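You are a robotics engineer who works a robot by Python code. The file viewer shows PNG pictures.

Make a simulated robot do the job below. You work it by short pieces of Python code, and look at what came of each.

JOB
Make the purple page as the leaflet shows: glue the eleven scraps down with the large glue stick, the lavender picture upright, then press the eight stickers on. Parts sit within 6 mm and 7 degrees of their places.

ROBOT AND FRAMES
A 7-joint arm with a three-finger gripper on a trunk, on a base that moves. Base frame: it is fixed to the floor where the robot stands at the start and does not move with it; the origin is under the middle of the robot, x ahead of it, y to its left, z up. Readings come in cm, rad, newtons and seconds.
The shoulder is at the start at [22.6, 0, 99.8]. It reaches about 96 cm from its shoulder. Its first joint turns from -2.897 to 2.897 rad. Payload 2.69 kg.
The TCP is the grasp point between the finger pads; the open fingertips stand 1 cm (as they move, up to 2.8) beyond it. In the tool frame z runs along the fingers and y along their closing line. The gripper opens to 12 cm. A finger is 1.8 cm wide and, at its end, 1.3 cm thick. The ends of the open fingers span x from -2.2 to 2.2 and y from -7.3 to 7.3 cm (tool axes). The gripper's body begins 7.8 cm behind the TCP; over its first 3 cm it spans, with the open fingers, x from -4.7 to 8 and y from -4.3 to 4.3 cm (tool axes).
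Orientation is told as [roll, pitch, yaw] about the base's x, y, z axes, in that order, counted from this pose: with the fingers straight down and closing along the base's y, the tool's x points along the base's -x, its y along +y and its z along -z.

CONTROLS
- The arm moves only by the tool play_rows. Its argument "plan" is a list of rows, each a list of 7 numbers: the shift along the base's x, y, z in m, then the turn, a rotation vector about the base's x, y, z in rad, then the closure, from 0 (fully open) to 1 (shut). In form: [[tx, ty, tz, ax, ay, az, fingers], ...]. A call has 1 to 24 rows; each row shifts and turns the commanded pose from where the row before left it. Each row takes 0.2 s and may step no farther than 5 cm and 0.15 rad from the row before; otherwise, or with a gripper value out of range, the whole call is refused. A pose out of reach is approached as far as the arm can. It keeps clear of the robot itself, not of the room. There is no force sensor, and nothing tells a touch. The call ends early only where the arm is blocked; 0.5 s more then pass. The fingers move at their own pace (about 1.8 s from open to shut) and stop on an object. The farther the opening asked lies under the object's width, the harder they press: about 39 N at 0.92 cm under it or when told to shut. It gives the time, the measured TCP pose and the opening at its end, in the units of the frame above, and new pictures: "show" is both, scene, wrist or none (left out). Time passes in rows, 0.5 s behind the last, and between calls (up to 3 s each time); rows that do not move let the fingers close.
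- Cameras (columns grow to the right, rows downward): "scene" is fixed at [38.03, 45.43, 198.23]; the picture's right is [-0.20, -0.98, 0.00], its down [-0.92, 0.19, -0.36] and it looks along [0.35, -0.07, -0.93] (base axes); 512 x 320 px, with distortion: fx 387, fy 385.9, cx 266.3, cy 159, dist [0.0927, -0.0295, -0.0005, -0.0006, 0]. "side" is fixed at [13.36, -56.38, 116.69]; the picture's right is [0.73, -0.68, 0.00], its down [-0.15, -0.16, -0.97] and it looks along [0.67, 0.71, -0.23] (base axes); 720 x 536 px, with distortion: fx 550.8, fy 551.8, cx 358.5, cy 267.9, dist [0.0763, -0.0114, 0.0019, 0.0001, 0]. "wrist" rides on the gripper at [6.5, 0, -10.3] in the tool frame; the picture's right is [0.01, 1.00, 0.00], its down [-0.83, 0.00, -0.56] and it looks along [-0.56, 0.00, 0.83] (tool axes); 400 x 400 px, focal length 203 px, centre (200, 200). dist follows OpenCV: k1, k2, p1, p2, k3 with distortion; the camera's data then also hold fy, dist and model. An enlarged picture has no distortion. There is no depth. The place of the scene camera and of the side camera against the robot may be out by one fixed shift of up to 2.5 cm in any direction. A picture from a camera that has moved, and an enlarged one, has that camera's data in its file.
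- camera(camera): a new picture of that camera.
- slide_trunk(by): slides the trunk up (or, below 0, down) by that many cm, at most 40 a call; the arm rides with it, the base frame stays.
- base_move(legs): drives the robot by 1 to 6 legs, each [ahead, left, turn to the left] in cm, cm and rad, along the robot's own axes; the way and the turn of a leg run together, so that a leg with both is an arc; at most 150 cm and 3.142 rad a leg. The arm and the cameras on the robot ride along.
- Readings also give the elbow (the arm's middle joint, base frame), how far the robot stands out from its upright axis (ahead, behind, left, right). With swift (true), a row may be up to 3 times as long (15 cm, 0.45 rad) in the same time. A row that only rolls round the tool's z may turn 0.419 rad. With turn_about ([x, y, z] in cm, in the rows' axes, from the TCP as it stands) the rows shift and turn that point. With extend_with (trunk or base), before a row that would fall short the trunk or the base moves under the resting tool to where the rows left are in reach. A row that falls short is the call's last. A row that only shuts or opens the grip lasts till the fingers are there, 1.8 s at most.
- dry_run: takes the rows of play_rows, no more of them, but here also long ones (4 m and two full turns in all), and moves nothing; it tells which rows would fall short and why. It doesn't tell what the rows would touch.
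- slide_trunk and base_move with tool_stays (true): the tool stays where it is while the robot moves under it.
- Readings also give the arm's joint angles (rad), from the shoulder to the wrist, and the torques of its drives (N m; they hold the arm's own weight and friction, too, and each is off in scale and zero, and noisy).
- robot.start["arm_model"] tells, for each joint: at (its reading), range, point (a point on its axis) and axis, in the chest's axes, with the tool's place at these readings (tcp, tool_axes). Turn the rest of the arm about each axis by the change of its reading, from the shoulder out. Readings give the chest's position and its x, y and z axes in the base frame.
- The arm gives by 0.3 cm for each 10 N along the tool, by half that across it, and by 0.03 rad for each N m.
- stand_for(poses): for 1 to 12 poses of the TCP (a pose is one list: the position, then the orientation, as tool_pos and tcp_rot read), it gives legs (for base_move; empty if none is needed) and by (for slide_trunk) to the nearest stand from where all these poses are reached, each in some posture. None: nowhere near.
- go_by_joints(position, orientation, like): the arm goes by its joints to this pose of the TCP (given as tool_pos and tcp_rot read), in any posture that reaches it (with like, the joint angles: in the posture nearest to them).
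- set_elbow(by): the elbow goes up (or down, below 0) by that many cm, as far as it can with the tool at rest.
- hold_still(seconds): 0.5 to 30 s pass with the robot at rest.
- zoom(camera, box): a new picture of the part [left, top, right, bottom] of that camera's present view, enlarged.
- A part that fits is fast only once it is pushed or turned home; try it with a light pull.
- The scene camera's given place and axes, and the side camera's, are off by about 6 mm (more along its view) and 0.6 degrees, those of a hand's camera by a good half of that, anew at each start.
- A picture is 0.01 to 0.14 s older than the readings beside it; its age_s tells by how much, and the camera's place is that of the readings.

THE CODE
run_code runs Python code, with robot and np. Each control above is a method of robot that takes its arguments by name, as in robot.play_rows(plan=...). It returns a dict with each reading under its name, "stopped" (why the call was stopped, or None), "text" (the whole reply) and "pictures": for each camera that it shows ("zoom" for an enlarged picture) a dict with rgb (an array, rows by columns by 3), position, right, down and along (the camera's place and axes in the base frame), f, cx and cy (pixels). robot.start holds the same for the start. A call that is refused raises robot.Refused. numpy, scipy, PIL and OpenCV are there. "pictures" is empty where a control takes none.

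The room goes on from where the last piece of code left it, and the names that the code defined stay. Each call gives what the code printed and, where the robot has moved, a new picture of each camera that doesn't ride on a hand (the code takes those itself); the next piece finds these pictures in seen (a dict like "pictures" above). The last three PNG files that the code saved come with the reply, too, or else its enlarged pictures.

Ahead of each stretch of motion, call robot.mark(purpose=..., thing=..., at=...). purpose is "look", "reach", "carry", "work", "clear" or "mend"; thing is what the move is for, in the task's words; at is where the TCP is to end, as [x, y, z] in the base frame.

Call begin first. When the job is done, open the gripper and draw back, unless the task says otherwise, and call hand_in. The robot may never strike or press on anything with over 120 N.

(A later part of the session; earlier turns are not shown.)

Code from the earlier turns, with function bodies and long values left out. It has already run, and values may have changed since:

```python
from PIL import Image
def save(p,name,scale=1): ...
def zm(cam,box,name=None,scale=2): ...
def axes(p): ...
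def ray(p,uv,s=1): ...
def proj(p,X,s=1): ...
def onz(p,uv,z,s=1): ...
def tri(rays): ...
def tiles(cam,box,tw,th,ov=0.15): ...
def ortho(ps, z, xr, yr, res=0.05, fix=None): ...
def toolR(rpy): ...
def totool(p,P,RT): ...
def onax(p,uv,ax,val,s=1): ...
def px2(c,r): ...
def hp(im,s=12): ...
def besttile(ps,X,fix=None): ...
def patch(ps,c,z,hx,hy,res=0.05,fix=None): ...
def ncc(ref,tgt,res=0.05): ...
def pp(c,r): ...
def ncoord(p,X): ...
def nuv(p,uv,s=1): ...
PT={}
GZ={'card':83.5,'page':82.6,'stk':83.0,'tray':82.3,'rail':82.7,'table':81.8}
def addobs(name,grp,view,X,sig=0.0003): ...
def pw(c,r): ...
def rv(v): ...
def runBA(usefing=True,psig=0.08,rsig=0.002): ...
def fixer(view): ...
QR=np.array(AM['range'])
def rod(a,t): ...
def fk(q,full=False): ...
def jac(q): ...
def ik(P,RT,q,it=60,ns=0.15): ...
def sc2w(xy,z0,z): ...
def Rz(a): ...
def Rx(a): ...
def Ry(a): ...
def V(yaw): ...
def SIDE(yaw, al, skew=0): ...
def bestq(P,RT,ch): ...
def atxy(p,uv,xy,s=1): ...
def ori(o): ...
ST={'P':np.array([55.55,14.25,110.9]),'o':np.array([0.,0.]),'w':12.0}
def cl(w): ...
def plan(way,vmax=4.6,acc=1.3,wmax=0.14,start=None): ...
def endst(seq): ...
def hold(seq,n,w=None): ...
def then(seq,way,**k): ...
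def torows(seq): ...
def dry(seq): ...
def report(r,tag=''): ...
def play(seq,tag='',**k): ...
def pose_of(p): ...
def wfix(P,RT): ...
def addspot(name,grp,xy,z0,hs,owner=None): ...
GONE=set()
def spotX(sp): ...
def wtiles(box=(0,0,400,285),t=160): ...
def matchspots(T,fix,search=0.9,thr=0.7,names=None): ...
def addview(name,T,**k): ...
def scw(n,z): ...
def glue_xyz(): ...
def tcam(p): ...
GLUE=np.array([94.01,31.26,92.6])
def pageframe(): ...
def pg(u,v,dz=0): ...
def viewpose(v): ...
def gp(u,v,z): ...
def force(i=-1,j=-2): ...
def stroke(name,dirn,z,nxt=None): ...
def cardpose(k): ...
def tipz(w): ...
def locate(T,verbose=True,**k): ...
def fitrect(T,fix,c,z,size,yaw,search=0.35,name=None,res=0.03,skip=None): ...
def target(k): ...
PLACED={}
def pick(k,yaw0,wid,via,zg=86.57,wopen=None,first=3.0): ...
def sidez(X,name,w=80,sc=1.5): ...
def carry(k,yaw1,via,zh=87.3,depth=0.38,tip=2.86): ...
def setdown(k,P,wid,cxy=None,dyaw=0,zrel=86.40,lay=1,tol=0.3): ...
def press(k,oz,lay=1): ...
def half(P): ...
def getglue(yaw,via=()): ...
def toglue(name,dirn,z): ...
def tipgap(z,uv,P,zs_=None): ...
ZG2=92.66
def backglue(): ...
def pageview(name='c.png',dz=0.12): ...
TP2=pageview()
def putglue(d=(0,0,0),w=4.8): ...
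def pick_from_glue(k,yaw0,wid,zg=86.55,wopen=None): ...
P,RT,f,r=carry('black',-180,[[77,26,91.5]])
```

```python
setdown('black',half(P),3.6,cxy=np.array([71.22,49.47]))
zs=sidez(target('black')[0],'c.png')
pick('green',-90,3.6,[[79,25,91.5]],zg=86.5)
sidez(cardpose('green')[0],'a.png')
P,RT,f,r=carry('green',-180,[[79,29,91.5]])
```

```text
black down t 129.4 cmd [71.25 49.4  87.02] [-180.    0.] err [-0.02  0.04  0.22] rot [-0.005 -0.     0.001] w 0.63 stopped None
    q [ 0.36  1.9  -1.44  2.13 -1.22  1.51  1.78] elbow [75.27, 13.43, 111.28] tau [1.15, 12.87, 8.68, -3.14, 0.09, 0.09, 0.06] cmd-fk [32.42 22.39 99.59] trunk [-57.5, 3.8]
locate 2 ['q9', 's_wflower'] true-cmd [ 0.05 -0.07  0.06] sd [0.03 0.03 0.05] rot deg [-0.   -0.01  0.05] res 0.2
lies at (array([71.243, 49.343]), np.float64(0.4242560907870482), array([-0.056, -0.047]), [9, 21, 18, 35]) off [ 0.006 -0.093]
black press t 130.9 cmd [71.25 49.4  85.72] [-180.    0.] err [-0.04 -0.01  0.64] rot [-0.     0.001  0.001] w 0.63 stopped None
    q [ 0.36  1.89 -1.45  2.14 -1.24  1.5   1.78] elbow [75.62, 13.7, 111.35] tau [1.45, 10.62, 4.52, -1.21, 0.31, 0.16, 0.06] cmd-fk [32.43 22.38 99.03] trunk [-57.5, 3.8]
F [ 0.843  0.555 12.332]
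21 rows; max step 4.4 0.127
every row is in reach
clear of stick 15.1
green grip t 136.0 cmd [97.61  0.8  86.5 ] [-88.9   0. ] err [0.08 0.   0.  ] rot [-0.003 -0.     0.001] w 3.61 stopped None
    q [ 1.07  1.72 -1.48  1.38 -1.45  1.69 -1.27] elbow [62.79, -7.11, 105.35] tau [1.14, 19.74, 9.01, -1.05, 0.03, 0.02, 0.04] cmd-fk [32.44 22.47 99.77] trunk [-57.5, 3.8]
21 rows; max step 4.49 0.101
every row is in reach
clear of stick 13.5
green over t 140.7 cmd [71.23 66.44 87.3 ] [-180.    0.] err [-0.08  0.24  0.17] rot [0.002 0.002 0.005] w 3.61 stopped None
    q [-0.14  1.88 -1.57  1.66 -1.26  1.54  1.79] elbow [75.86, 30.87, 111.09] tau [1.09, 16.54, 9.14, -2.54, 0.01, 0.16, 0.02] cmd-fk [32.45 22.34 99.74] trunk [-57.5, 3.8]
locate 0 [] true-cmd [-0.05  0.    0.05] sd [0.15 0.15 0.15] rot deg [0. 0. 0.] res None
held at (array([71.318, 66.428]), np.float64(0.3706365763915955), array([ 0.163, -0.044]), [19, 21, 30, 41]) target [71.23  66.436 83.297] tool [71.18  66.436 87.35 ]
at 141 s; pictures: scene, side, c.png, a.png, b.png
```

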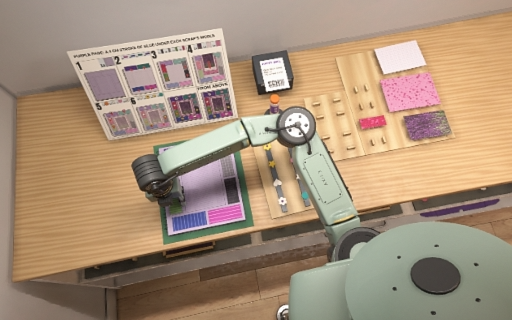

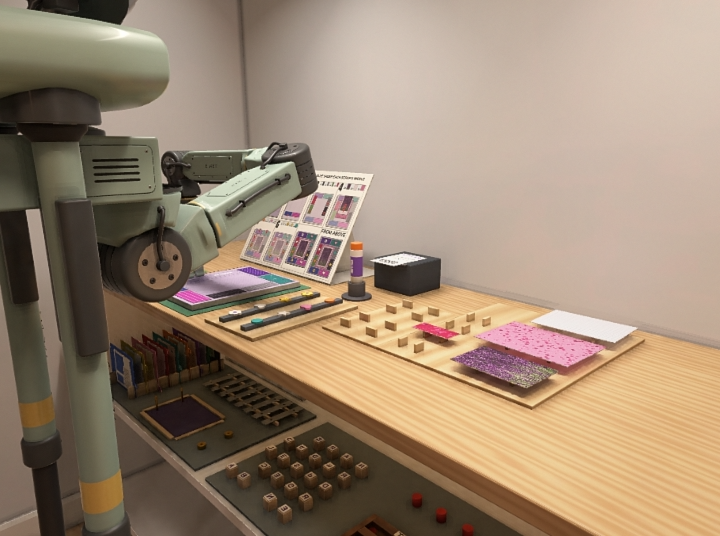

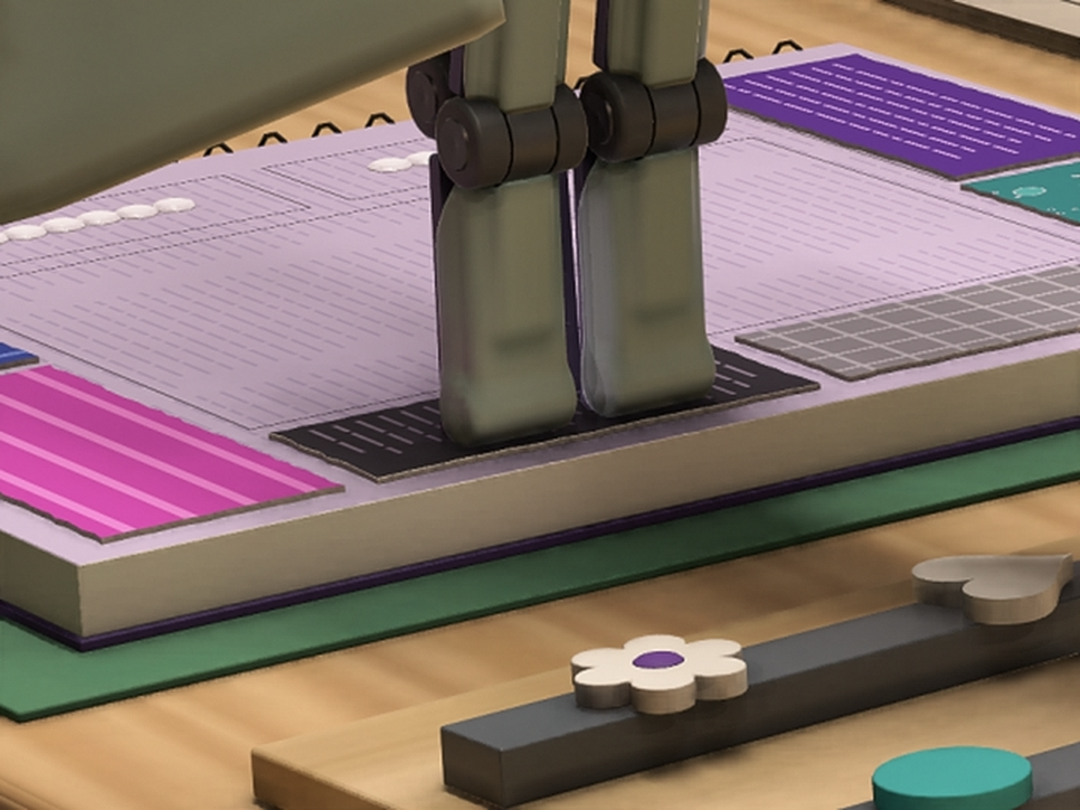

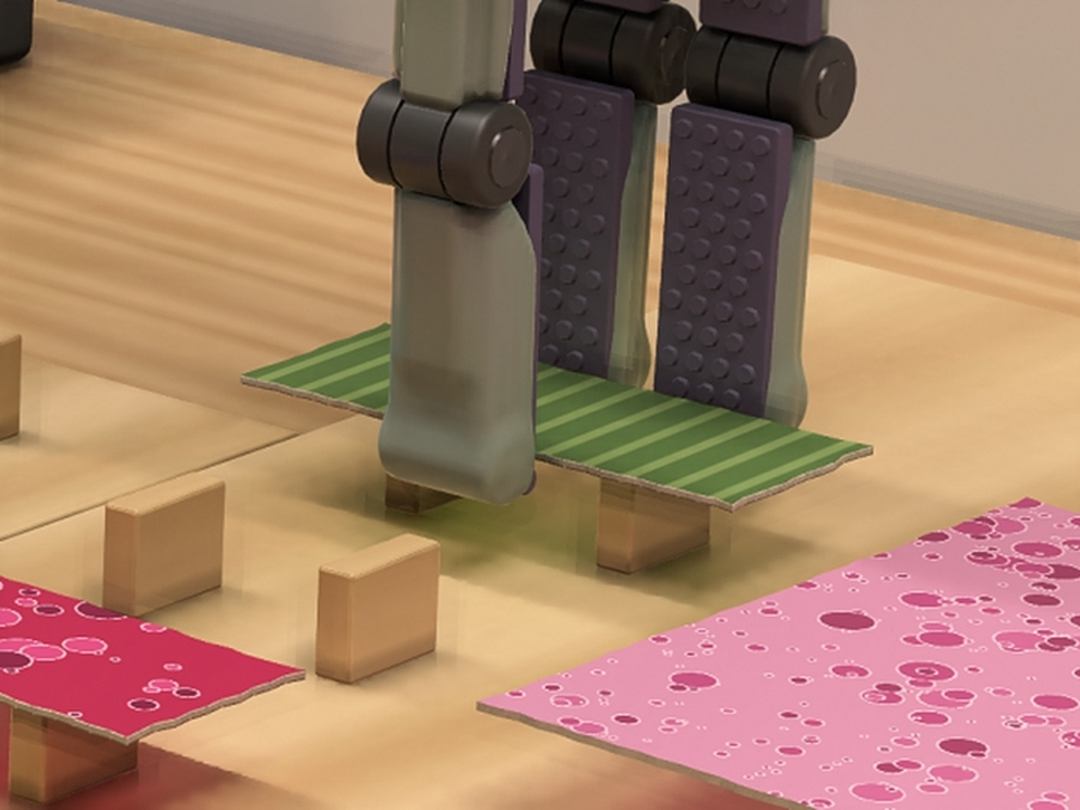

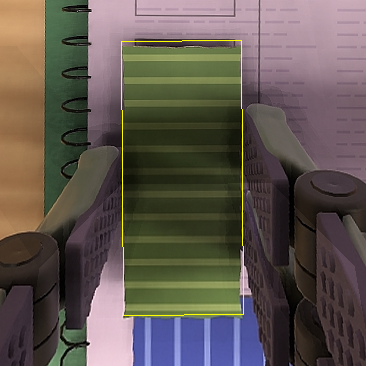

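```python
setdown('green',ST['P']+[0,0,0.08],3.4,zrel=86.48)
pick('red',-90,3.6,[[77,30,91.5]],zg=86.55)
sidez(cardpose('red')[0],'a.png')
Image.open('b.png').save('c.png')
P,RT,f,r=carry('red',-180,[[80,31,91.5]])
```

```text
green down t 143.2 cmd [71.23 66.44 87.1 ] [-180.    0.] err [-0.12 -0.07  0.13] rot [0.002 0.002 0.005] w 0.62 stopped None
    q [-0.14  1.88 -1.58  1.66 -1.26  1.54  1.79] elbow [75.86, 30.77, 111.12] tau [1.07, 16.62, 8.48, -2.24, 0.02, 0.07, 0.05] cmd-fk [32.57 22.39 99.71] trunk [-57.5, 3.8]
locate 0 [] true-cmd [-0.05  0.    0.05] sd [0.15 0.15 0.15] rot deg [0. 0. 0.] res None
lies at (array([71.22 , 66.405]), np.float64(-0.5114844596478927), array([-0.044, -0.086]), [1, 21, 20, 30]) off [-0.01  -0.031]
green press t 144.7 cmd [71.23 66.44 85.72] [-180.    0.] err [0.01 0.07 0.62] rot [0.002 0.    0.005] w 0.62 stopped None
    q [-0.14  1.87 -1.59  1.67 -1.27  1.52  1.79] elbow [76.08, 30.8, 110.6] tau [0.67, 13.24, 5.62, -1.46, 0.18, -0.08, 0.04] cmd-fk [32.53 22.35 99.28] trunk [-57.5, 3.8]
F [ 0.717 -0.528  8.536]
23 rows; max step 4.51 0.106
every row is in reach
clear of stick 16.7
red grip t 150.0 cmd [84.61  0.8  86.55] [-91.2   0. ] err [-0.09  0.09  0.3 ] rot [-0.004  0.004  0.004] w 3.6 stopped None
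    q [ 1.42  1.72 -1.41  1.87 -1.38  1.68 -1.08] elbow [51.23, -12.22, 105.86] tau [1.25, 15.43, 9.15, -1.73, 0.04, 0.07, 0.1] cmd-fk [32.59 22.26 99.74] trunk [-57.5, 3.8]
20 rows; max step 4.43 0.106
every row is in reach
clear of stick 13.7
red over t 154.4 cmd [80.03 66.44 87.3 ] [-180.    0.] err [0.03 0.11 0.1 ] rot [ 0.    -0.002  0.002] w 3.6 stopped None
    q [-0.13  1.86 -1.61  1.43 -1.28  1.57  1.56] elbow [76.31, 30.42, 109.61] tau [1.35, 18.63, 8.5, -2.04, -0.1, 0.01, 0.12] cmd-fk [32.56 22.34 99.38] trunk [-57.5, 3.8]
locate 1 ['q7'] true-cmd [ 0.01 -0.04  0.06] sd [0.06 0.09 0.12] rot deg [-0.01 -0.01  0.02] res 0.0
held at (array([80.087, 66.404]), np.float64(0.07782891046804558), array([-0.283, -0.171]), [20, 17, 29, 43]) target [80.03  66.439 83.297] tool [80.037 66.395 87.358]
at 154 s; pictures: scene, side, a.png, c.png, b.png
```

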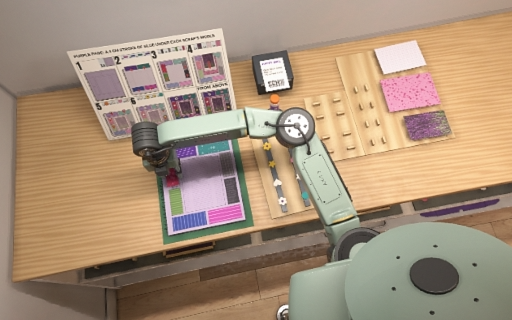

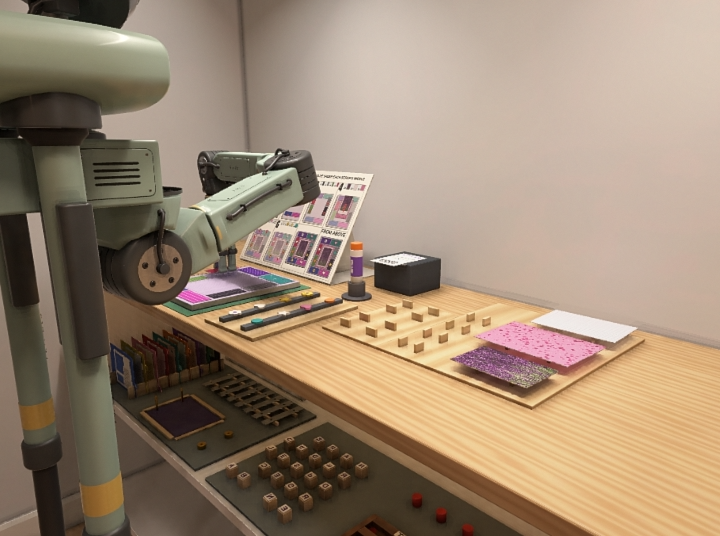

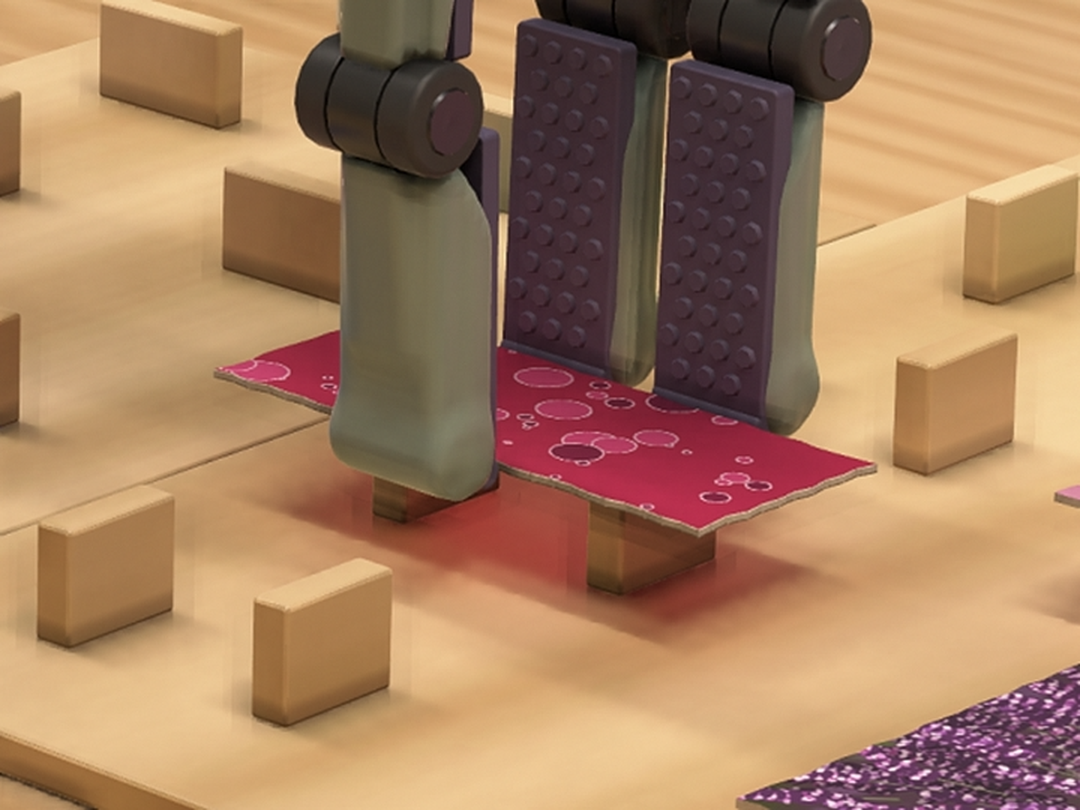

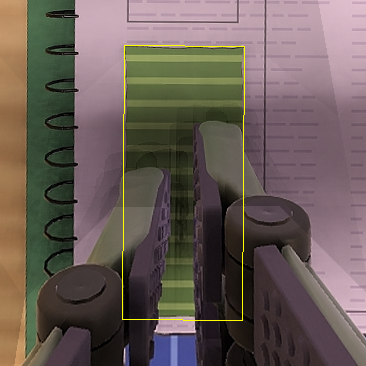

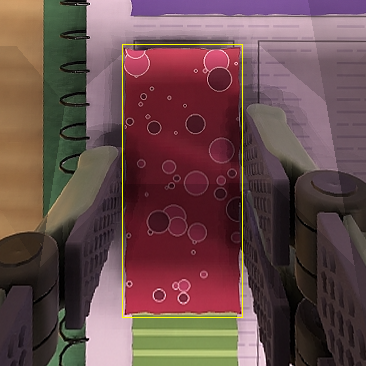

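```python
setdown('red',ST['P']+[0,-0.02,0.15],3.4,zrel=86.46)
zs=sidez(target('red')[0],'c.png')
```

```text
red down t 157.1 cmd [80.03 66.46 87.01] [-180.    0.] err [0.05 0.05 0.15] rot [ 0.    -0.002  0.004] w 0.67 stopped None
    q [-0.13  1.86 -1.61  1.43 -1.28  1.57  1.56] elbow [76.37, 30.58, 109.81] tau [1.38, 18.67, 8.99, -2.4, 0.04, 0.12, 0.03] cmd-fk [32.5  22.41 99.33] trunk [-57.5, 3.8]
locate 2 ['q7', 'q9'] true-cmd [ 0.07 -0.03  0.13] sd [0.04 0.05 0.07] rot deg [-0.02 -0.04 -0.06] res 0.4
lies at (array([80.   , 66.432]), np.float64(-0.41328959600077353), array([-0.035, -0.087]), [9, 20, 12, 29]) off [-0.029 -0.008]
red press t 158.6 cmd [80.03 66.46 85.65] [-180.    0.] err [0.1  0.13 0.89] rot [ 0.002 -0.003  0.004] w 0.67 stopped None
    q [-0.13  1.85 -1.62  1.44 -1.29  1.56  1.56] elbow [76.17, 30.72, 109.25] tau [0.93, 13.74, 4.62, -1.3, 0.11, -0.07, 0.07] cmd-fk [32.5  22.32 98.85] trunk [-57.5, 3.8]
F [ 0.198 -0.825 11.732]
at 159 s; pictures: scene, side, b.png, c.png
```

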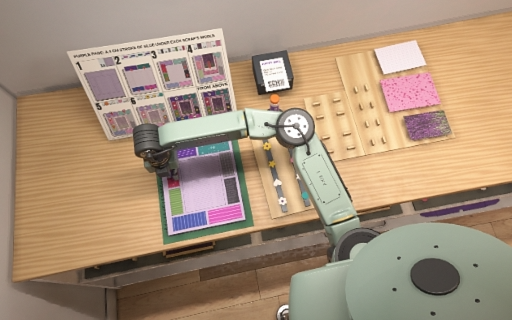

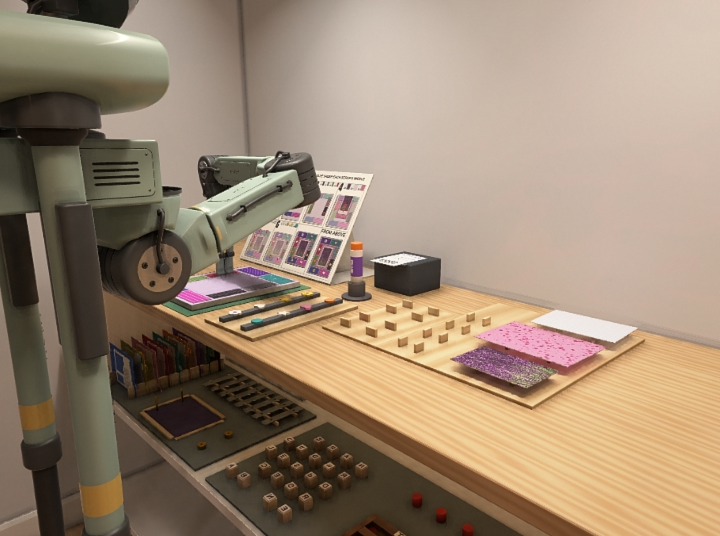

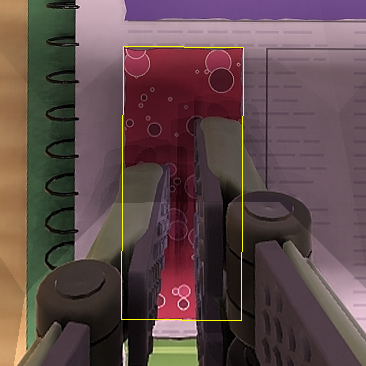

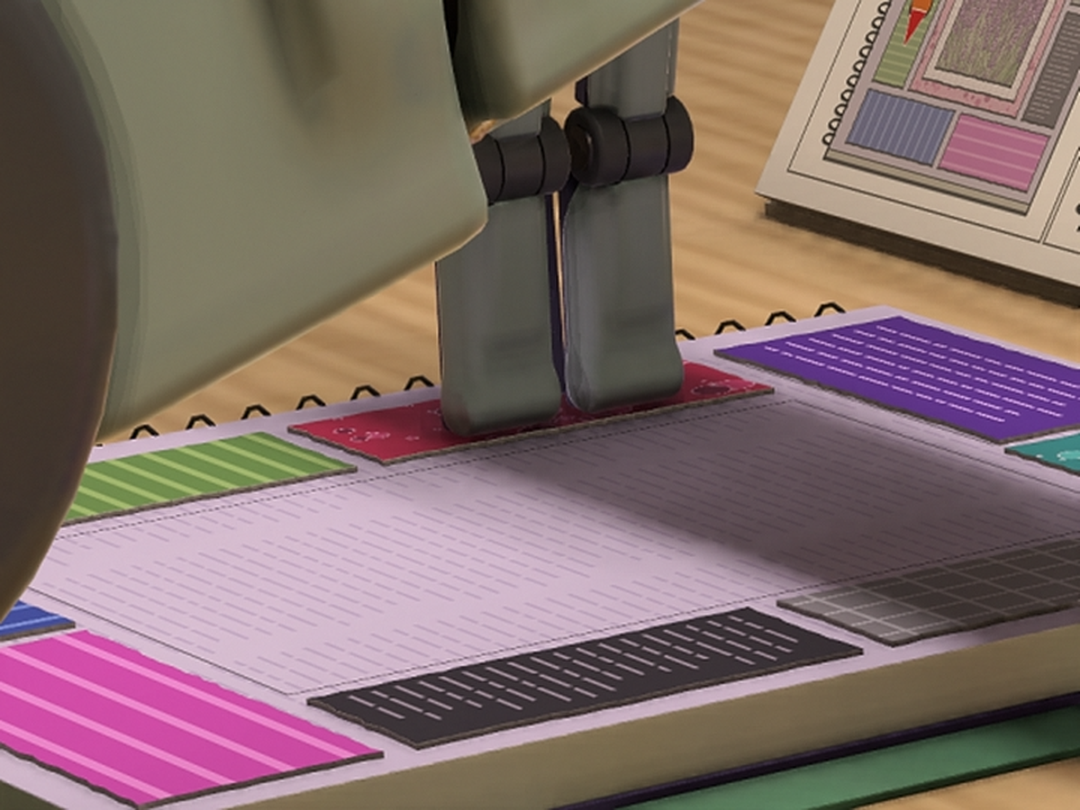

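```python
CH=np.array([32.47,22.39,99.68])
def follow(poses,q,ch,verbose=False):
    out=[]
    for (P1,o1),(P2,o2) in zip(poses[:-1],poses[1:]):
        n=int(max(np.linalg.norm(np.array(P2)-P1)/4,np.linalg.norm(np.array(o2)-o1)/8,1)); worst=9; err=0
        for t in np.linspace(0,1,n+1)[1:]:
            q,e=ik(np.array(P1)+(np.array(P2)-P1)*t-ch,ori(np.array(o1)+(np.array(o2)-o1)*t),q,20,0.2)
            worst=min(worst,np.min(np.minimum(q-QR[:,0],QR[:,1]-q))); err=max(err,e)
        out.append((round(worst,2),round(err,2),q.round(2),(fk(q,True)[2][3]+ch).round(0)))
    return out,q
qg=np.array([0.65,1.84,-1.32,1.57,-1.3,1.81,0.98])
for Rb in [(22,-3),(22,-10),(20,-15)]:
    chR=np.array([12.5+Rb[0],Rb[1],99.7]); d=chR-CH
    a,q1=follow([(np.array([94,31.3,101])+d,np.array([-180,0.])),([92.5,-28,93],[-182,-70]),([92.5,-24,85.6],[-182,-78]),([92.5,-24,95],[-182,-78])],qg,chR)
    print(Rb,*a,sep='\n   ')
    for Lb in [(8,22),(8,32),(14,22),(0,35),(0,50)]:
        chL=np.array([12.5+Lb[0],Lb[1],99.7]); d=chL-chR
        b,q2=follow([(np.array([92.5,-24,95])+d,np.array([-182,-78.])),([65.5,58,94],[-270,-78]),([65.5,58,87.2],[-270,-78]),([66,58,87.7],[-270,-42]),([75.6,58,87],[-180,0])],q1,chL)
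        print('  L',Lb,*b,sep='\n      ')
    break
```

```text
(22, -3)
   (np.float64(0.16), np.float64(0.0), array([ 1.27,  1.52, -1.43,  0.99, -0.46,  1.84, -0.01]), array([ 58., -36.,  98.]))
   (np.float64(0.23), np.float64(0.0), array([ 1.3 ,  1.39, -1.55,  1.09, -0.39,  1.72, -0.1 ]), array([ 57., -36.,  93.]))
   (np.float64(0.28), np.float64(0.0), array([ 1.32,  1.53, -1.5 ,  1.13, -0.27,  1.73,  0.01]), array([ 57., -37.,  99.]))
  L
      (8, 22)
      (np.float64(0.0), np.float64(19.56), array([-0.24,  2.13, -1.91,  2.23,  0.91, -2.01,  0.8 ]), array([ 60.,  33., 118.]))
      (np.float64(0.01), np.float64(0.0), array([-0.35,  2.04, -2.1 ,  2.21,  0.86, -2.  ,  0.94]), array([ 60.,  36., 115.]))
      (np.float64(0.09), np.float64(0.0), array([ 0.  ,  1.91, -1.61,  2.12,  1.21, -1.73,  0.52]), array([ 64.,  25., 112.]))
      (np.float64(0.3), np.float64(0.0), array([ 0.06,  1.77, -1.51,  1.44,  1.76, -1.65, -1.75]), array([ 66.,  23., 107.]))
  L
      (8, 32)
      (np.float64(0.0), np.float64(27.27), array([ 0.03,  2.16, -1.83,  2.52,  0.88, -2.01,  0.87]), array([ 61.,  34., 119.]))
      (np.float64(0.0), np.float64(0.16), array([-0.15,  2.13, -2.13,  2.49,  0.82, -2.01,  1.08]), array([ 61.,  40., 117.]))
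      (np.float64(0.06), np.float64(0.0), array([ 0.31,  1.91, -1.52,  2.39,  1.2 , -1.72,  0.51]), array([ 64.,  25., 112.]))
      (np.float64(0.18), np.float64(0.0), array([ 0.34,  1.78, -1.48,  1.69,  1.79, -1.64, -1.78]), array([ 65.,  24., 107.]))
  L
      (14, 22)
      (np.float64(0.0), np.float64(35.05), array([-0.4 ,  2.16, -1.95,  2.28,  1.11, -2.01,  0.96]), array([ 63.,  37., 119.]))
      (np.float64(0.0), np.float64(0.04), array([-0.55,  2.14, -2.18,  2.25,  1.09, -2.01,  1.12]), array([ 62.,  41., 117.]))
      (np.float64(0.04), np.float64(0.0), array([-0.09,  1.96, -1.61,  2.2 ,  1.31, -1.78,  0.68]), array([ 69.,  28., 113.]))
      (np.float64(0.25), np.float64(0.0), array([ 0.09,  1.78, -1.49,  1.64,  1.78, -1.64, -1.58]), array([ 72.,  22., 107.]))
  L
      (0, 35)
      (np.float64(0.0), np.float64(10.22), array([ 0.36,  1.78, -1.68,  2.47,  0.41, -2.01,  0.37]), array([ 57.,  26., 107.]))
      (np.float64(0.01), np.float64(0.0), array([ 0.29,  1.77, -1.92,  2.44,  0.3 , -2.  ,  0.53]), array([ 57.,  28., 106.]))
      (np.float64(0.13), np.float64(0.0), array([ 0.47,  1.82, -1.52,  2.28,  1.08, -1.63,  0.25]), array([ 55.,  22., 109.]))
      (np.float64(0.3), np.float64(0.0), array([ 0.32,  1.77, -1.51,  1.44,  1.76, -1.65, -2.02]), array([ 57.,  27., 107.]))
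  L
      (0, 50)
      (np.float64(0.0), np.float64(17.07), array([ 1.01,  1.67, -1.63,  2.57,  0.22, -1.71,  0.15]), array([ 45.,  22., 103.]))
      (np.float64(0.0), np.float64(10.05), array([ 0.98,  1.55, -1.91,  2.57, -0.09, -1.72,  0.16]), array([45., 22., 98.]))
      (np.float64(0.0), np.float64(9.81), array([ 0.98,  1.69, -1.41,  2.5 ,  1.04, -1.54, -0.03]), array([ 45.,  22., 105.]))
      (np.float64(0.12), np.float64(0.0), array([ 0.68,  1.77, -1.49,  1.62,  1.78, -1.64, -2.18]), array([ 52.,  31., 107.]))
at 159 s; pictures: none, as the robot has not moved
```

```python
for Lb in [(-6,25),(-6,35),(-12,25),(-12,35),(-12,45),(-16,45)]:
    chL=np.array([12.5+Lb[0],Lb[1],99.7]); d=chL-chR
    b,q2=follow([(np.array([92.5,-24,93])+d,np.array([-182,-75.])),([65.5,58,91],[-270,-75]),([65.5,58,87.2],[-270,-76]),([66,58,87.7],[-270,-42]),([75.6,58,87],[-225,0])],q1,chL)
    print('  L',Lb,*[(float(x[0]),float(x[1]),x[2],x[3]) for x in b],sep='\n      ')
```

```text
L
      (-6, 25)
      (0.06, 0.0, array([ 0.14,  1.65, -1.69,  2.09,  0.34, -1.89,  0.24]), array([ 53.,  24., 102.]))
      (0.13, 0.0, array([ 0.12,  1.64, -1.8 ,  2.08,  0.29, -1.88,  0.33]), array([ 53.,  24., 101.]))
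      (0.2, 0.0, array([ 0.19,  1.76, -1.56,  1.9 ,  1.03, -1.63,  0.14]), array([ 52.,  22., 106.]))
      (0.31, 0.0, array([-0.08,  1.73, -1.54,  0.84,  1.67, -1.7 , -1.42]), array([ 52.,  31., 106.]))
  L
      (-6, 35)
      (0.03, 0.0, array([ 0.44,  1.65, -1.69,  2.33,  0.29, -1.84,  0.22]), array([ 51.,  23., 102.]))
      (0.17, 0.0, array([ 0.42,  1.62, -1.8 ,  2.31,  0.19, -1.84,  0.29]), array([ 51.,  24., 101.]))
      (0.24, 0.0, array([ 0.48,  1.74, -1.51,  2.12,  1.02, -1.59,  0.08]), array([ 50.,  22., 106.]))
      (0.33, 0.0, array([ 0.21,  1.75, -1.53,  1.14,  1.72, -1.68, -1.41]), array([ 52.,  31., 106.]))
  L
      (-12, 25)
      (0.18, 0.0, array([ 0.18,  1.59, -1.65,  1.95,  0.27, -1.75,  0.13]), array([ 47.,  22., 100.]))
      (0.27, 0.0, array([ 0.17,  1.54, -1.73,  1.94,  0.19, -1.74,  0.18]), array([47., 22., 98.]))
      (0.3, 0.0, array([ 0.18,  1.66, -1.51,  1.73,  0.93, -1.6 , -0.04]), array([ 46.,  22., 103.]))
      (0.05, 1.6, array([-0.43,  1.72, -1.52,  0.08,  1.53, -1.72, -1.85]), array([ 41.,  43., 105.]))
  L
      (-12, 35)
      (0.16, 0.0, array([ 0.46,  1.62, -1.67,  2.17,  0.26, -1.68,  0.14]), array([ 44.,  22., 101.]))
      (0.33, 0.0, array([ 0.46,  1.55, -1.75,  2.16,  0.15, -1.68,  0.17]), array([44., 22., 98.]))
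      (0.36, 0.0, array([ 0.46,  1.66, -1.49,  1.95,  0.95, -1.56, -0.08]), array([ 44.,  22., 103.]))
      (0.3, 0.0, array([ 0.02,  1.73, -1.54,  0.72,  1.65, -1.71, -1.65]), array([ 46.,  38., 105.]))
  L
      (-12, 45)
      (0.14, 0.0, array([ 0.78,  1.63, -1.68,  2.33,  0.23, -1.52,  0.11]), array([ 39.,  22., 101.]))
      (0.25, 0.0, array([ 0.77,  1.54, -1.77,  2.32,  0.08, -1.53,  0.12]), array([39., 22., 98.]))
      (0.27, 0.0, array([ 0.73,  1.63, -1.46,  2.09,  0.97, -1.49, -0.2 ]), array([ 40.,  24., 102.]))
      (0.32, 0.0, array([ 0.28,  1.74, -1.54,  0.95,  1.69, -1.69, -1.68]), array([ 46.,  38., 106.]))
  L
      (-16, 45)
      (0.2, 0.0, array([ 0.75,  1.63, -1.68,  2.21,  0.23, -1.43,  0.09]), array([ 35.,  23., 102.]))
      (0.37, 0.0, array([ 0.75,  1.54, -1.75,  2.2 ,  0.1 , -1.43,  0.09]), array([35., 23., 98.]))
      (0.39, 0.0, array([ 0.69,  1.61, -1.46,  1.96,  0.95, -1.44, -0.28]), array([ 36.,  25., 102.]))
      (0.29, 0.0, array([ 0.1 ,  1.72, -1.54,  0.56,  1.62, -1.72, -1.89]), array([ 42.,  45., 105.]))
at 159 s; pictures: none, as the robot has not moved
```

```python
Rb=np.array([22,-3,0.]); Lb=np.array([-12,38,0.]); M1=np.array([19.9,22.4,0]); M2=np.array([22,13,0.])
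def rel(p,b): return np.array(p,float)-(b-M1)
seq=[(np.array([80,66,92.]),(-180,0)),(np.array([94,31.3,101]),(-180,0)),
(rel([94,-15,98],Rb),(-181,-40)),(rel([92.5,-28,92],Rb),(-182,-78)),(rel([92.5,-28,85.6],Rb),(-182,-78)),(rel([92.5,-24,85.6],Rb),(-182,-78)),(rel([92.5,-24,93],Rb),(-182,-78))]
a=rel([92.5,-24,93],Rb); b=rel([65.5,58,91],Lb)
for t in (0.25,0.5,0.75,1): seq.append((a+(b-a)*t,(-182-88*t,-78)))
seq+=[(rel([65.5,58,87.2],Lb),(-270,-78)),(rel([66,58,87.7],Lb),(-270,-42)),(rel([70,58,89],Lb),(-270,-15)),(rel([75.6,58,86],Lb),(-270,0)),(rel([72,56,95],Lb),(-270,0))]
seq=[(p,np.array(o,float),3) for p,o in seq]
r=robot.dry_run(plan=torows(seq)); print(r['text']); print(r.keys())
Xp,ywp=cardpose('pink'); print(Xp,ywp)
TSn=tiles('scene',[370,60,465,150],85,53); TDn=tiles('side',[440,300,650,412],120,89)
print(fitrect(TSn,fixer('scene'),Xp[:2],GZ['card'],(12.2,17),ywp,name='a.png'))
print([ (k,np.round(PT[k][1:],2)) for k in['t1','t2','t3']])
```

```text
would fall short: row 11, 12, 13 (row 11: joint 5 at its end (1 is at the shoulder); short by 9.2 cm and 0.349 rad; another posture of the arm reaches the last pose; with extend_with the robot looks for a place from which the rows are in reach)
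dict_keys(['stopped', 'text', 'would fall short', 'pictures'])
[ 92.831 -14.154  84.012] -1.850203444820889
(array([ 92.821, -14.156]), np.float64(-1.7645017186160872), array([-0.076, -0.088]), [106, 89, 63, 72])
[('t1', array([112.1 ,   5.76])), ('t2', array([ 74.78, -23.64])), ('t3', array([74.67, 20.24]))]
at 159 s; pictures: scene, side, a.png
```

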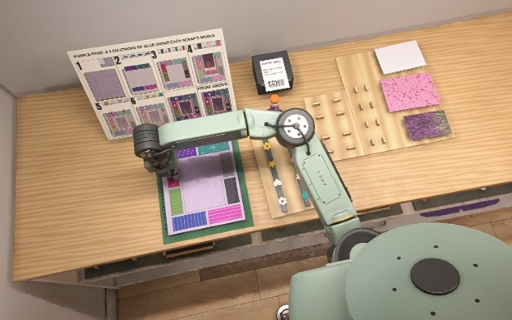

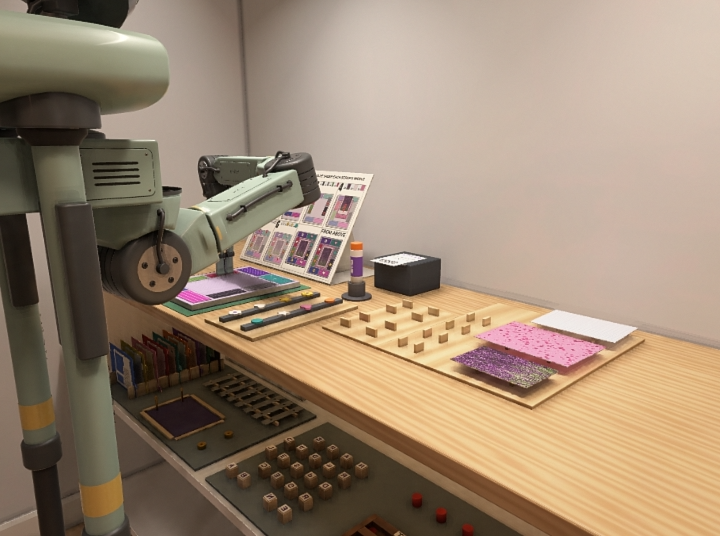

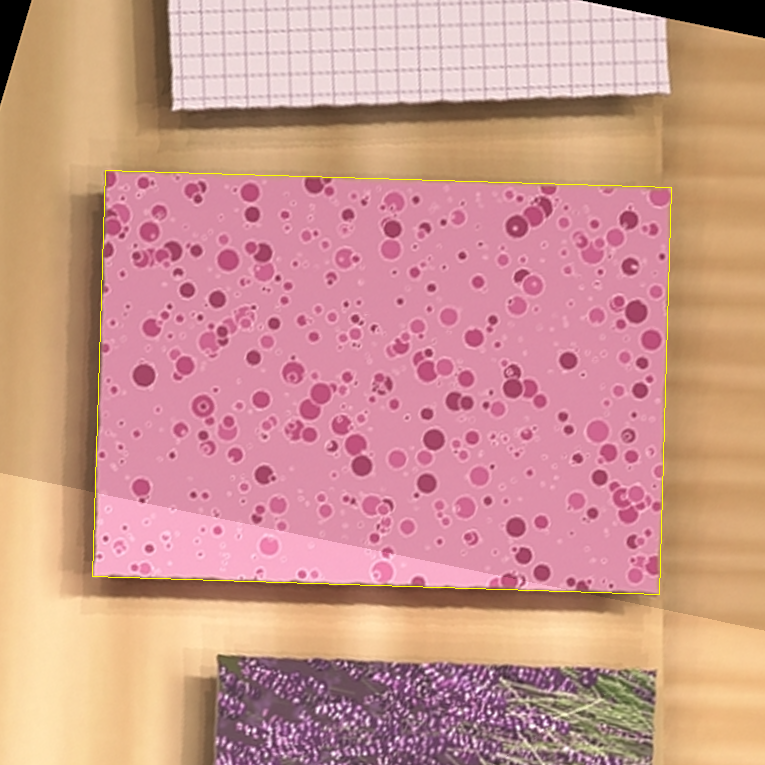

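```python
def trial(Lb,al,mid=None,Rb=Rb):
    seq=[(np.array([80,66,92.]),(-180,0)),(np.array([94,31.3,101]),(-180,0)),
    (rel([94,-15,98],Rb),(-181,-40)),(rel([92.5,-28,92],Rb),(-182,-78)),(rel([92.5,-24,85.6],Rb),(-182,-78)),(rel([92.5,-24,93],Rb),(-182,-78))]
    h=83.3+17*np.sin(np.radians(al))+0.4; x=84.1-18.7*np.cos(np.radians(al))
    a=rel([92.5,-24,93],Rb); b=rel([x,58,h+2.5],Lb); mid=mid or al
    for t,aa in ((0.25,(12+mid)/2),(0.5,mid),(0.75,(mid+al)/2),(1,al)): seq.append((a+(b-a)*t,(-182-88*t,aa-90)))
    seq+=[(rel([x,58,h],Lb),(-270,al-90)),(rel([66,58,87.7],Lb),(-270,-52)),(rel([70,58,89],Lb),(-250,-15)),(rel([75.6,58,86],Lb),(-225,0)),(rel([72,56,95],Lb),(-200,0))]
    seq=[(p,np.array(o,float),3) for p,o in seq]
    return robot.dry_run(plan=torows(seq))['text'][:140]
for L in [(-12,38),(-8,25),(-12,25),(-4,25),(-4,15)]:
    for al in (12,18,24):
        print(L,al,trial(np.array([*L,0.]),al))
```

```text
(-12, 38) 12 would fall short: row 10, 11, 12 (row 10: joint 5 at its end (1 is at the shoulder); short by 9.3 cm and 0.349 rad; another posture of the a
(-12, 38) 18 would fall short: row 10, 11 (row 10: joint 5, 7 at its end (1 is at the shoulder); short by 2.3 cm and 0.087 rad; another posture of the ar
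(-12, 38) 24 every row is in reach
(-8, 25) 12 would fall short: row 9, 10, 11, 12, 13 (row 9: joint 5 at its end (1 is at the shoulder); short by 2.8 cm and 0.087 rad; another posture of
(-8, 25) 18 would fall short: row 10, 11, 12 (row 10: joint 5, 7 at its end (1 is at the shoulder); short by 8.0 cm and 0.227 rad; another posture of th
(-8, 25) 24 would fall short: row 11 (row 11: joint 5, 7 at its end (1 is at the shoulder); short by 1.0 cm and 0.017 rad; another posture of the arm re
(-12, 25) 12 would fall short: row 9, 10, 11, 12, 13, 14, 15 (row 9: joint 5 at its end (1 is at the shoulder); short by 2.5 cm and 0.07 rad; another pos
(-12, 25) 18 would fall short: row 10, 11, 12, 14, 15 (row 10: joint 5, 7 at its end (1 is at the shoulder); short by 6.9 cm and 0.192 rad; another postu
(-12, 25) 24 would fall short: row 14, 15 (row 14: the arm is stretched; short by 0.7 cm and 0.052 rad; another posture of the arm reaches the last pose;
(-4, 25) 12 would fall short: row 9, 10, 11, 12, 13 (row 9: joint 4, 5 at its end (1 is at the shoulder); short by 3.2 cm and 0.087 rad; another posture
(-4, 25) 18 would fall short: row 10, 11, 12 (row 10: joint 5, 7 at its end (1 is at the shoulder); short by 10.0 cm and 0.297 rad; another posture of t
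(-4, 25) 24 would fall short: row 11 (row 11: joint 5, 6, 7 at its end (1 is at the shoulder); short by 2.6 cm and 0.017 rad; another posture of the arm
(-4, 15) 12 would fall short: row 9, 10, 11, 12, 13 (row 9: joint 5 at its end (1 is at the shoulder); short by 6.8 cm and 0.175 rad; another posture of
(-4, 15) 18 would fall short: row 10, 11, 12 (row 10: joint 5, 7 at its end (1 is at the shoulder); short by 14.0 cm and 0.332 rad; another posture of t
(-4, 15) 24 would fall short: row 10, 11 (row 10: joint 5, 7 at its end (1 is at the shoulder); short by 2.1 cm and 0.052 rad; another posture of the ar
at 159 s; pictures: scene, side
```

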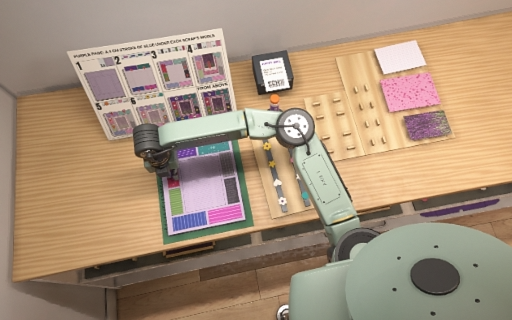

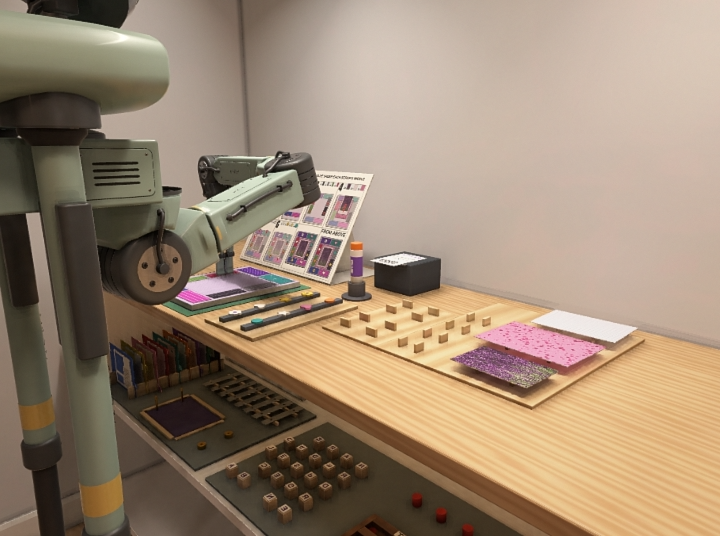

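```python
def swivel(P,RT,q,zel,ch):
    for k in range(200):
        p,R,J,pts=jac(q); J=J.copy(); J[:3]/=30; n=np.linalg.svd(J)[2][-1]
        e0=fk(q,True)[2][3][2]+ch[2]; de=(fk(q+1e-3*n,True)[2][3][2]+ch[2]-e0)/1e-3
        if abs(zel-e0)<0.05: break
        q=q+n*np.clip((zel-e0)/de,-0.05,0.05); q,e=ik(np.array(P)-ch,RT,q,3,0)
    return q
chR=np.array([12.55+22,-3,99.7])
for ze_ in (92,97,102,107,112):
    print('pinch',ze_,swivel([92.5,-24,85.6],ori((-182,-78)),q1,ze_,chR).round(2))
for L in [(-12,38),(-8,36)]:
  chL=np.array([12.55+L[0],L[1],99.7])
  for al in (12,20):
    h=83.3+17*np.sin(np.radians(al))+0.4; x=84.1-18.7*np.cos(np.radians(al))
    for ze_ in (92,97,102,107,112):
        q,e=ik(np.array([x,58,h])-chL,ori((-270,al-90)),[0.46,1.66,-1.6,2.1,-2.7,1.68,-2.8],60,0.3)
        QRs=QR.copy(); QR[4]=[-4,4]; QR[6]=[-4,4]
        q=swivel([x,58,h],ori((-270,al-90)),q,ze_,chL); QR[:]=QRs
        print(L,al,ze_,q.round(2))
for mid in (-12,-6,0,6,30):
    print(mid,trial(np.array([-12,38,0.]),12,mid if mid else 0.01))
```

```text
pinch 92 [ 1.3   1.35 -1.47  1.09 -0.46  1.74 -0.06]
pinch 97 [ 1.29  1.51 -1.75  1.09 -0.21  1.69 -0.22]
pinch 102 [ 1.24  1.68 -2.04  1.09  0.06  1.68 -0.39]
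pinch 107 [ 1.11  1.85 -2.42  1.09  0.39  1.72 -0.6 ]
pinch 112 [ 1.04  1.9  -2.57  1.1   0.51  1.76 -0.68]
(-12, 38) 12 92 [ 0.57  1.37 -1.69  2.21 -3.17  1.65 -3.15]
(-12, 38) 12 97 [ 0.55  1.51 -1.76  2.21 -3.08  1.64 -3.  ]
(-12, 38) 12 102 [ 0.52  1.66 -1.84  2.21 -3.    1.63 -2.85]
(-12, 38) 12 107 [ 0.47  1.81 -1.93  2.21 -2.91  1.6  -2.7 ]
(-12, 38) 12 112 [ 0.4   1.96 -2.03  2.21 -2.83  1.55 -2.54]
(-12, 38) 20 92 [ 0.56  1.35 -1.52  2.19 -2.95  1.66 -3.29]
(-12, 38) 20 97 [ 0.56  1.5  -1.59  2.19 -2.87  1.63 -3.14]
(-12, 38) 20 102 [ 0.55  1.64 -1.67  2.19 -2.79  1.58 -3.01]
(-12, 38) 20 107 [ 0.53  1.79 -1.75  2.19 -2.71  1.53 -2.87]
(-12, 38) 20 112 [ 0.49  1.95 -1.84  2.19 -2.64  1.45 -2.73]
(-8, 36) 12 92 [ 0.5   1.37 -1.71  2.28 -3.18  1.78 -3.12]
(-8, 36) 12 97 [ 0.48  1.52 -1.78  2.28 -3.08  1.78 -2.97]
(-8, 36) 12 102 [ 0.44  1.66 -1.84  2.28 -2.98  1.76 -2.82]
(-8, 36) 12 107 [ 0.39  1.81 -1.92  2.28 -2.88  1.73 -2.67]
(-8, 36) 12 112 [ 0.33  1.96 -2.02  2.28 -2.78  1.68 -2.51]
(-8, 36) 20 92 [ 0.5   1.35 -1.53  2.26 -2.96  1.79 -3.24]
(-8, 36) 20 97 [ 0.5   1.5  -1.6   2.26 -2.87  1.76 -3.1 ]
(-8, 36) 20 102 [ 0.49  1.64 -1.67  2.26 -2.77  1.71 -2.96]
(-8, 36) 20 107 [ 0.47  1.79 -1.74  2.26 -2.69  1.65 -2.82]
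(-8, 36) 20 112 [ 0.43  1.94 -1.83  2.26 -2.61  1.58 -2.68]
-12 would fall short: row 10, 11, 12, 13, 14 (row 10: joint 5 at its end (1 is at the shoulder); short by 9.5 cm and 0.401 rad; another posture 
-6 would fall short: row 10, 11, 12, 13 (row 10: joint 5 at its end (1 is at the shoulder); short by 9.7 cm and 0.384 rad; another posture of t
0 every row is in reach
6 every row is in reach
30 would fall short: row 10, 11, 12 (row 10: joint 5, 7 at its end (1 is at the shoulder); short by 6.7 cm and 0.262 rad; another posture of th
at 159 s; pictures: scene, side
```

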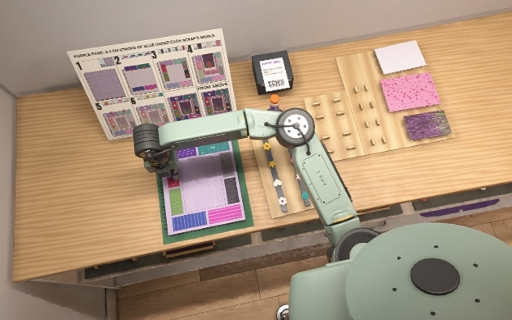

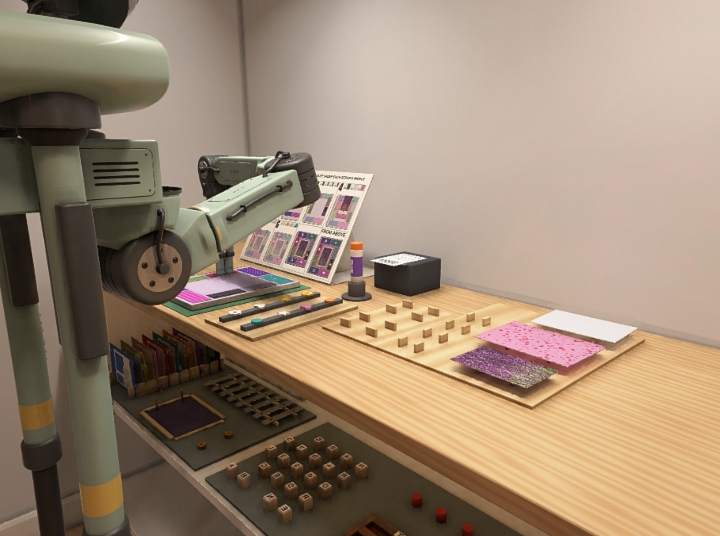

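```python
zg2=zm('scene',[250,80,335,133],'b.png',2)
getglue(-180,[[87,40,101]])
r=toglue('pink',(-1,0),ZG2)
T=wtiles(); P,RT=locate(T)
zs=sidez(ST['P']-[0,0,7],'c.png')
w=robot.camera(camera='wrist')['pictures']['wrist']; save(w,'a.png',2)
```

```text
lowest tip near stick 97.56491476954312
18 rows; max step 4.47 0.0
every row is in reach
glue grip t 163.0 cmd [94.01 31.26 92.6 ] [-180.    0.] err [-0.09 -0.01  0.26] rot [-0.     0.002  0.006] w 2.75 stopped None
    q [ 0.67  1.83 -1.39  1.62 -1.3   1.73  0.99] elbow [71.65, 3.57, 109.79] tau [1.04, 17.04, 9.07, -2.13, -0.03, 0.1, 0.02] cmd-fk [32.55 22.4  99.55] trunk [-57.5, 3.8]
13 rows; max step 4.47 0.0
every row is in reach
glue over page t 166.0 cmd [75.73 55.74 93.56] [-180.    0.] err [-0.01  0.09  0.05] rot [-0.     0.002  0.006] w 2.75 stopped None
    q [ 0.18  1.92 -1.39  1.8  -1.19  1.66  1.67] elbow [76.32, 19.63, 112.58] tau [1.53, 14.84, 8.94, -2.85, 0.04, 0.05, 0.06] cmd-fk [32.55 22.38 99.84] trunk [-57.5, 3.8]
locate 3 ['q6', 'q7', 's_wflower'] true-cmd [-0.07 -0.02  0.02] sd [0.03 0.03 0.05] rot deg [ 0.07 -0.03  0.25] res 0.5
at 166 s; pictures: scene, side, b.png, c.png, a.png
```

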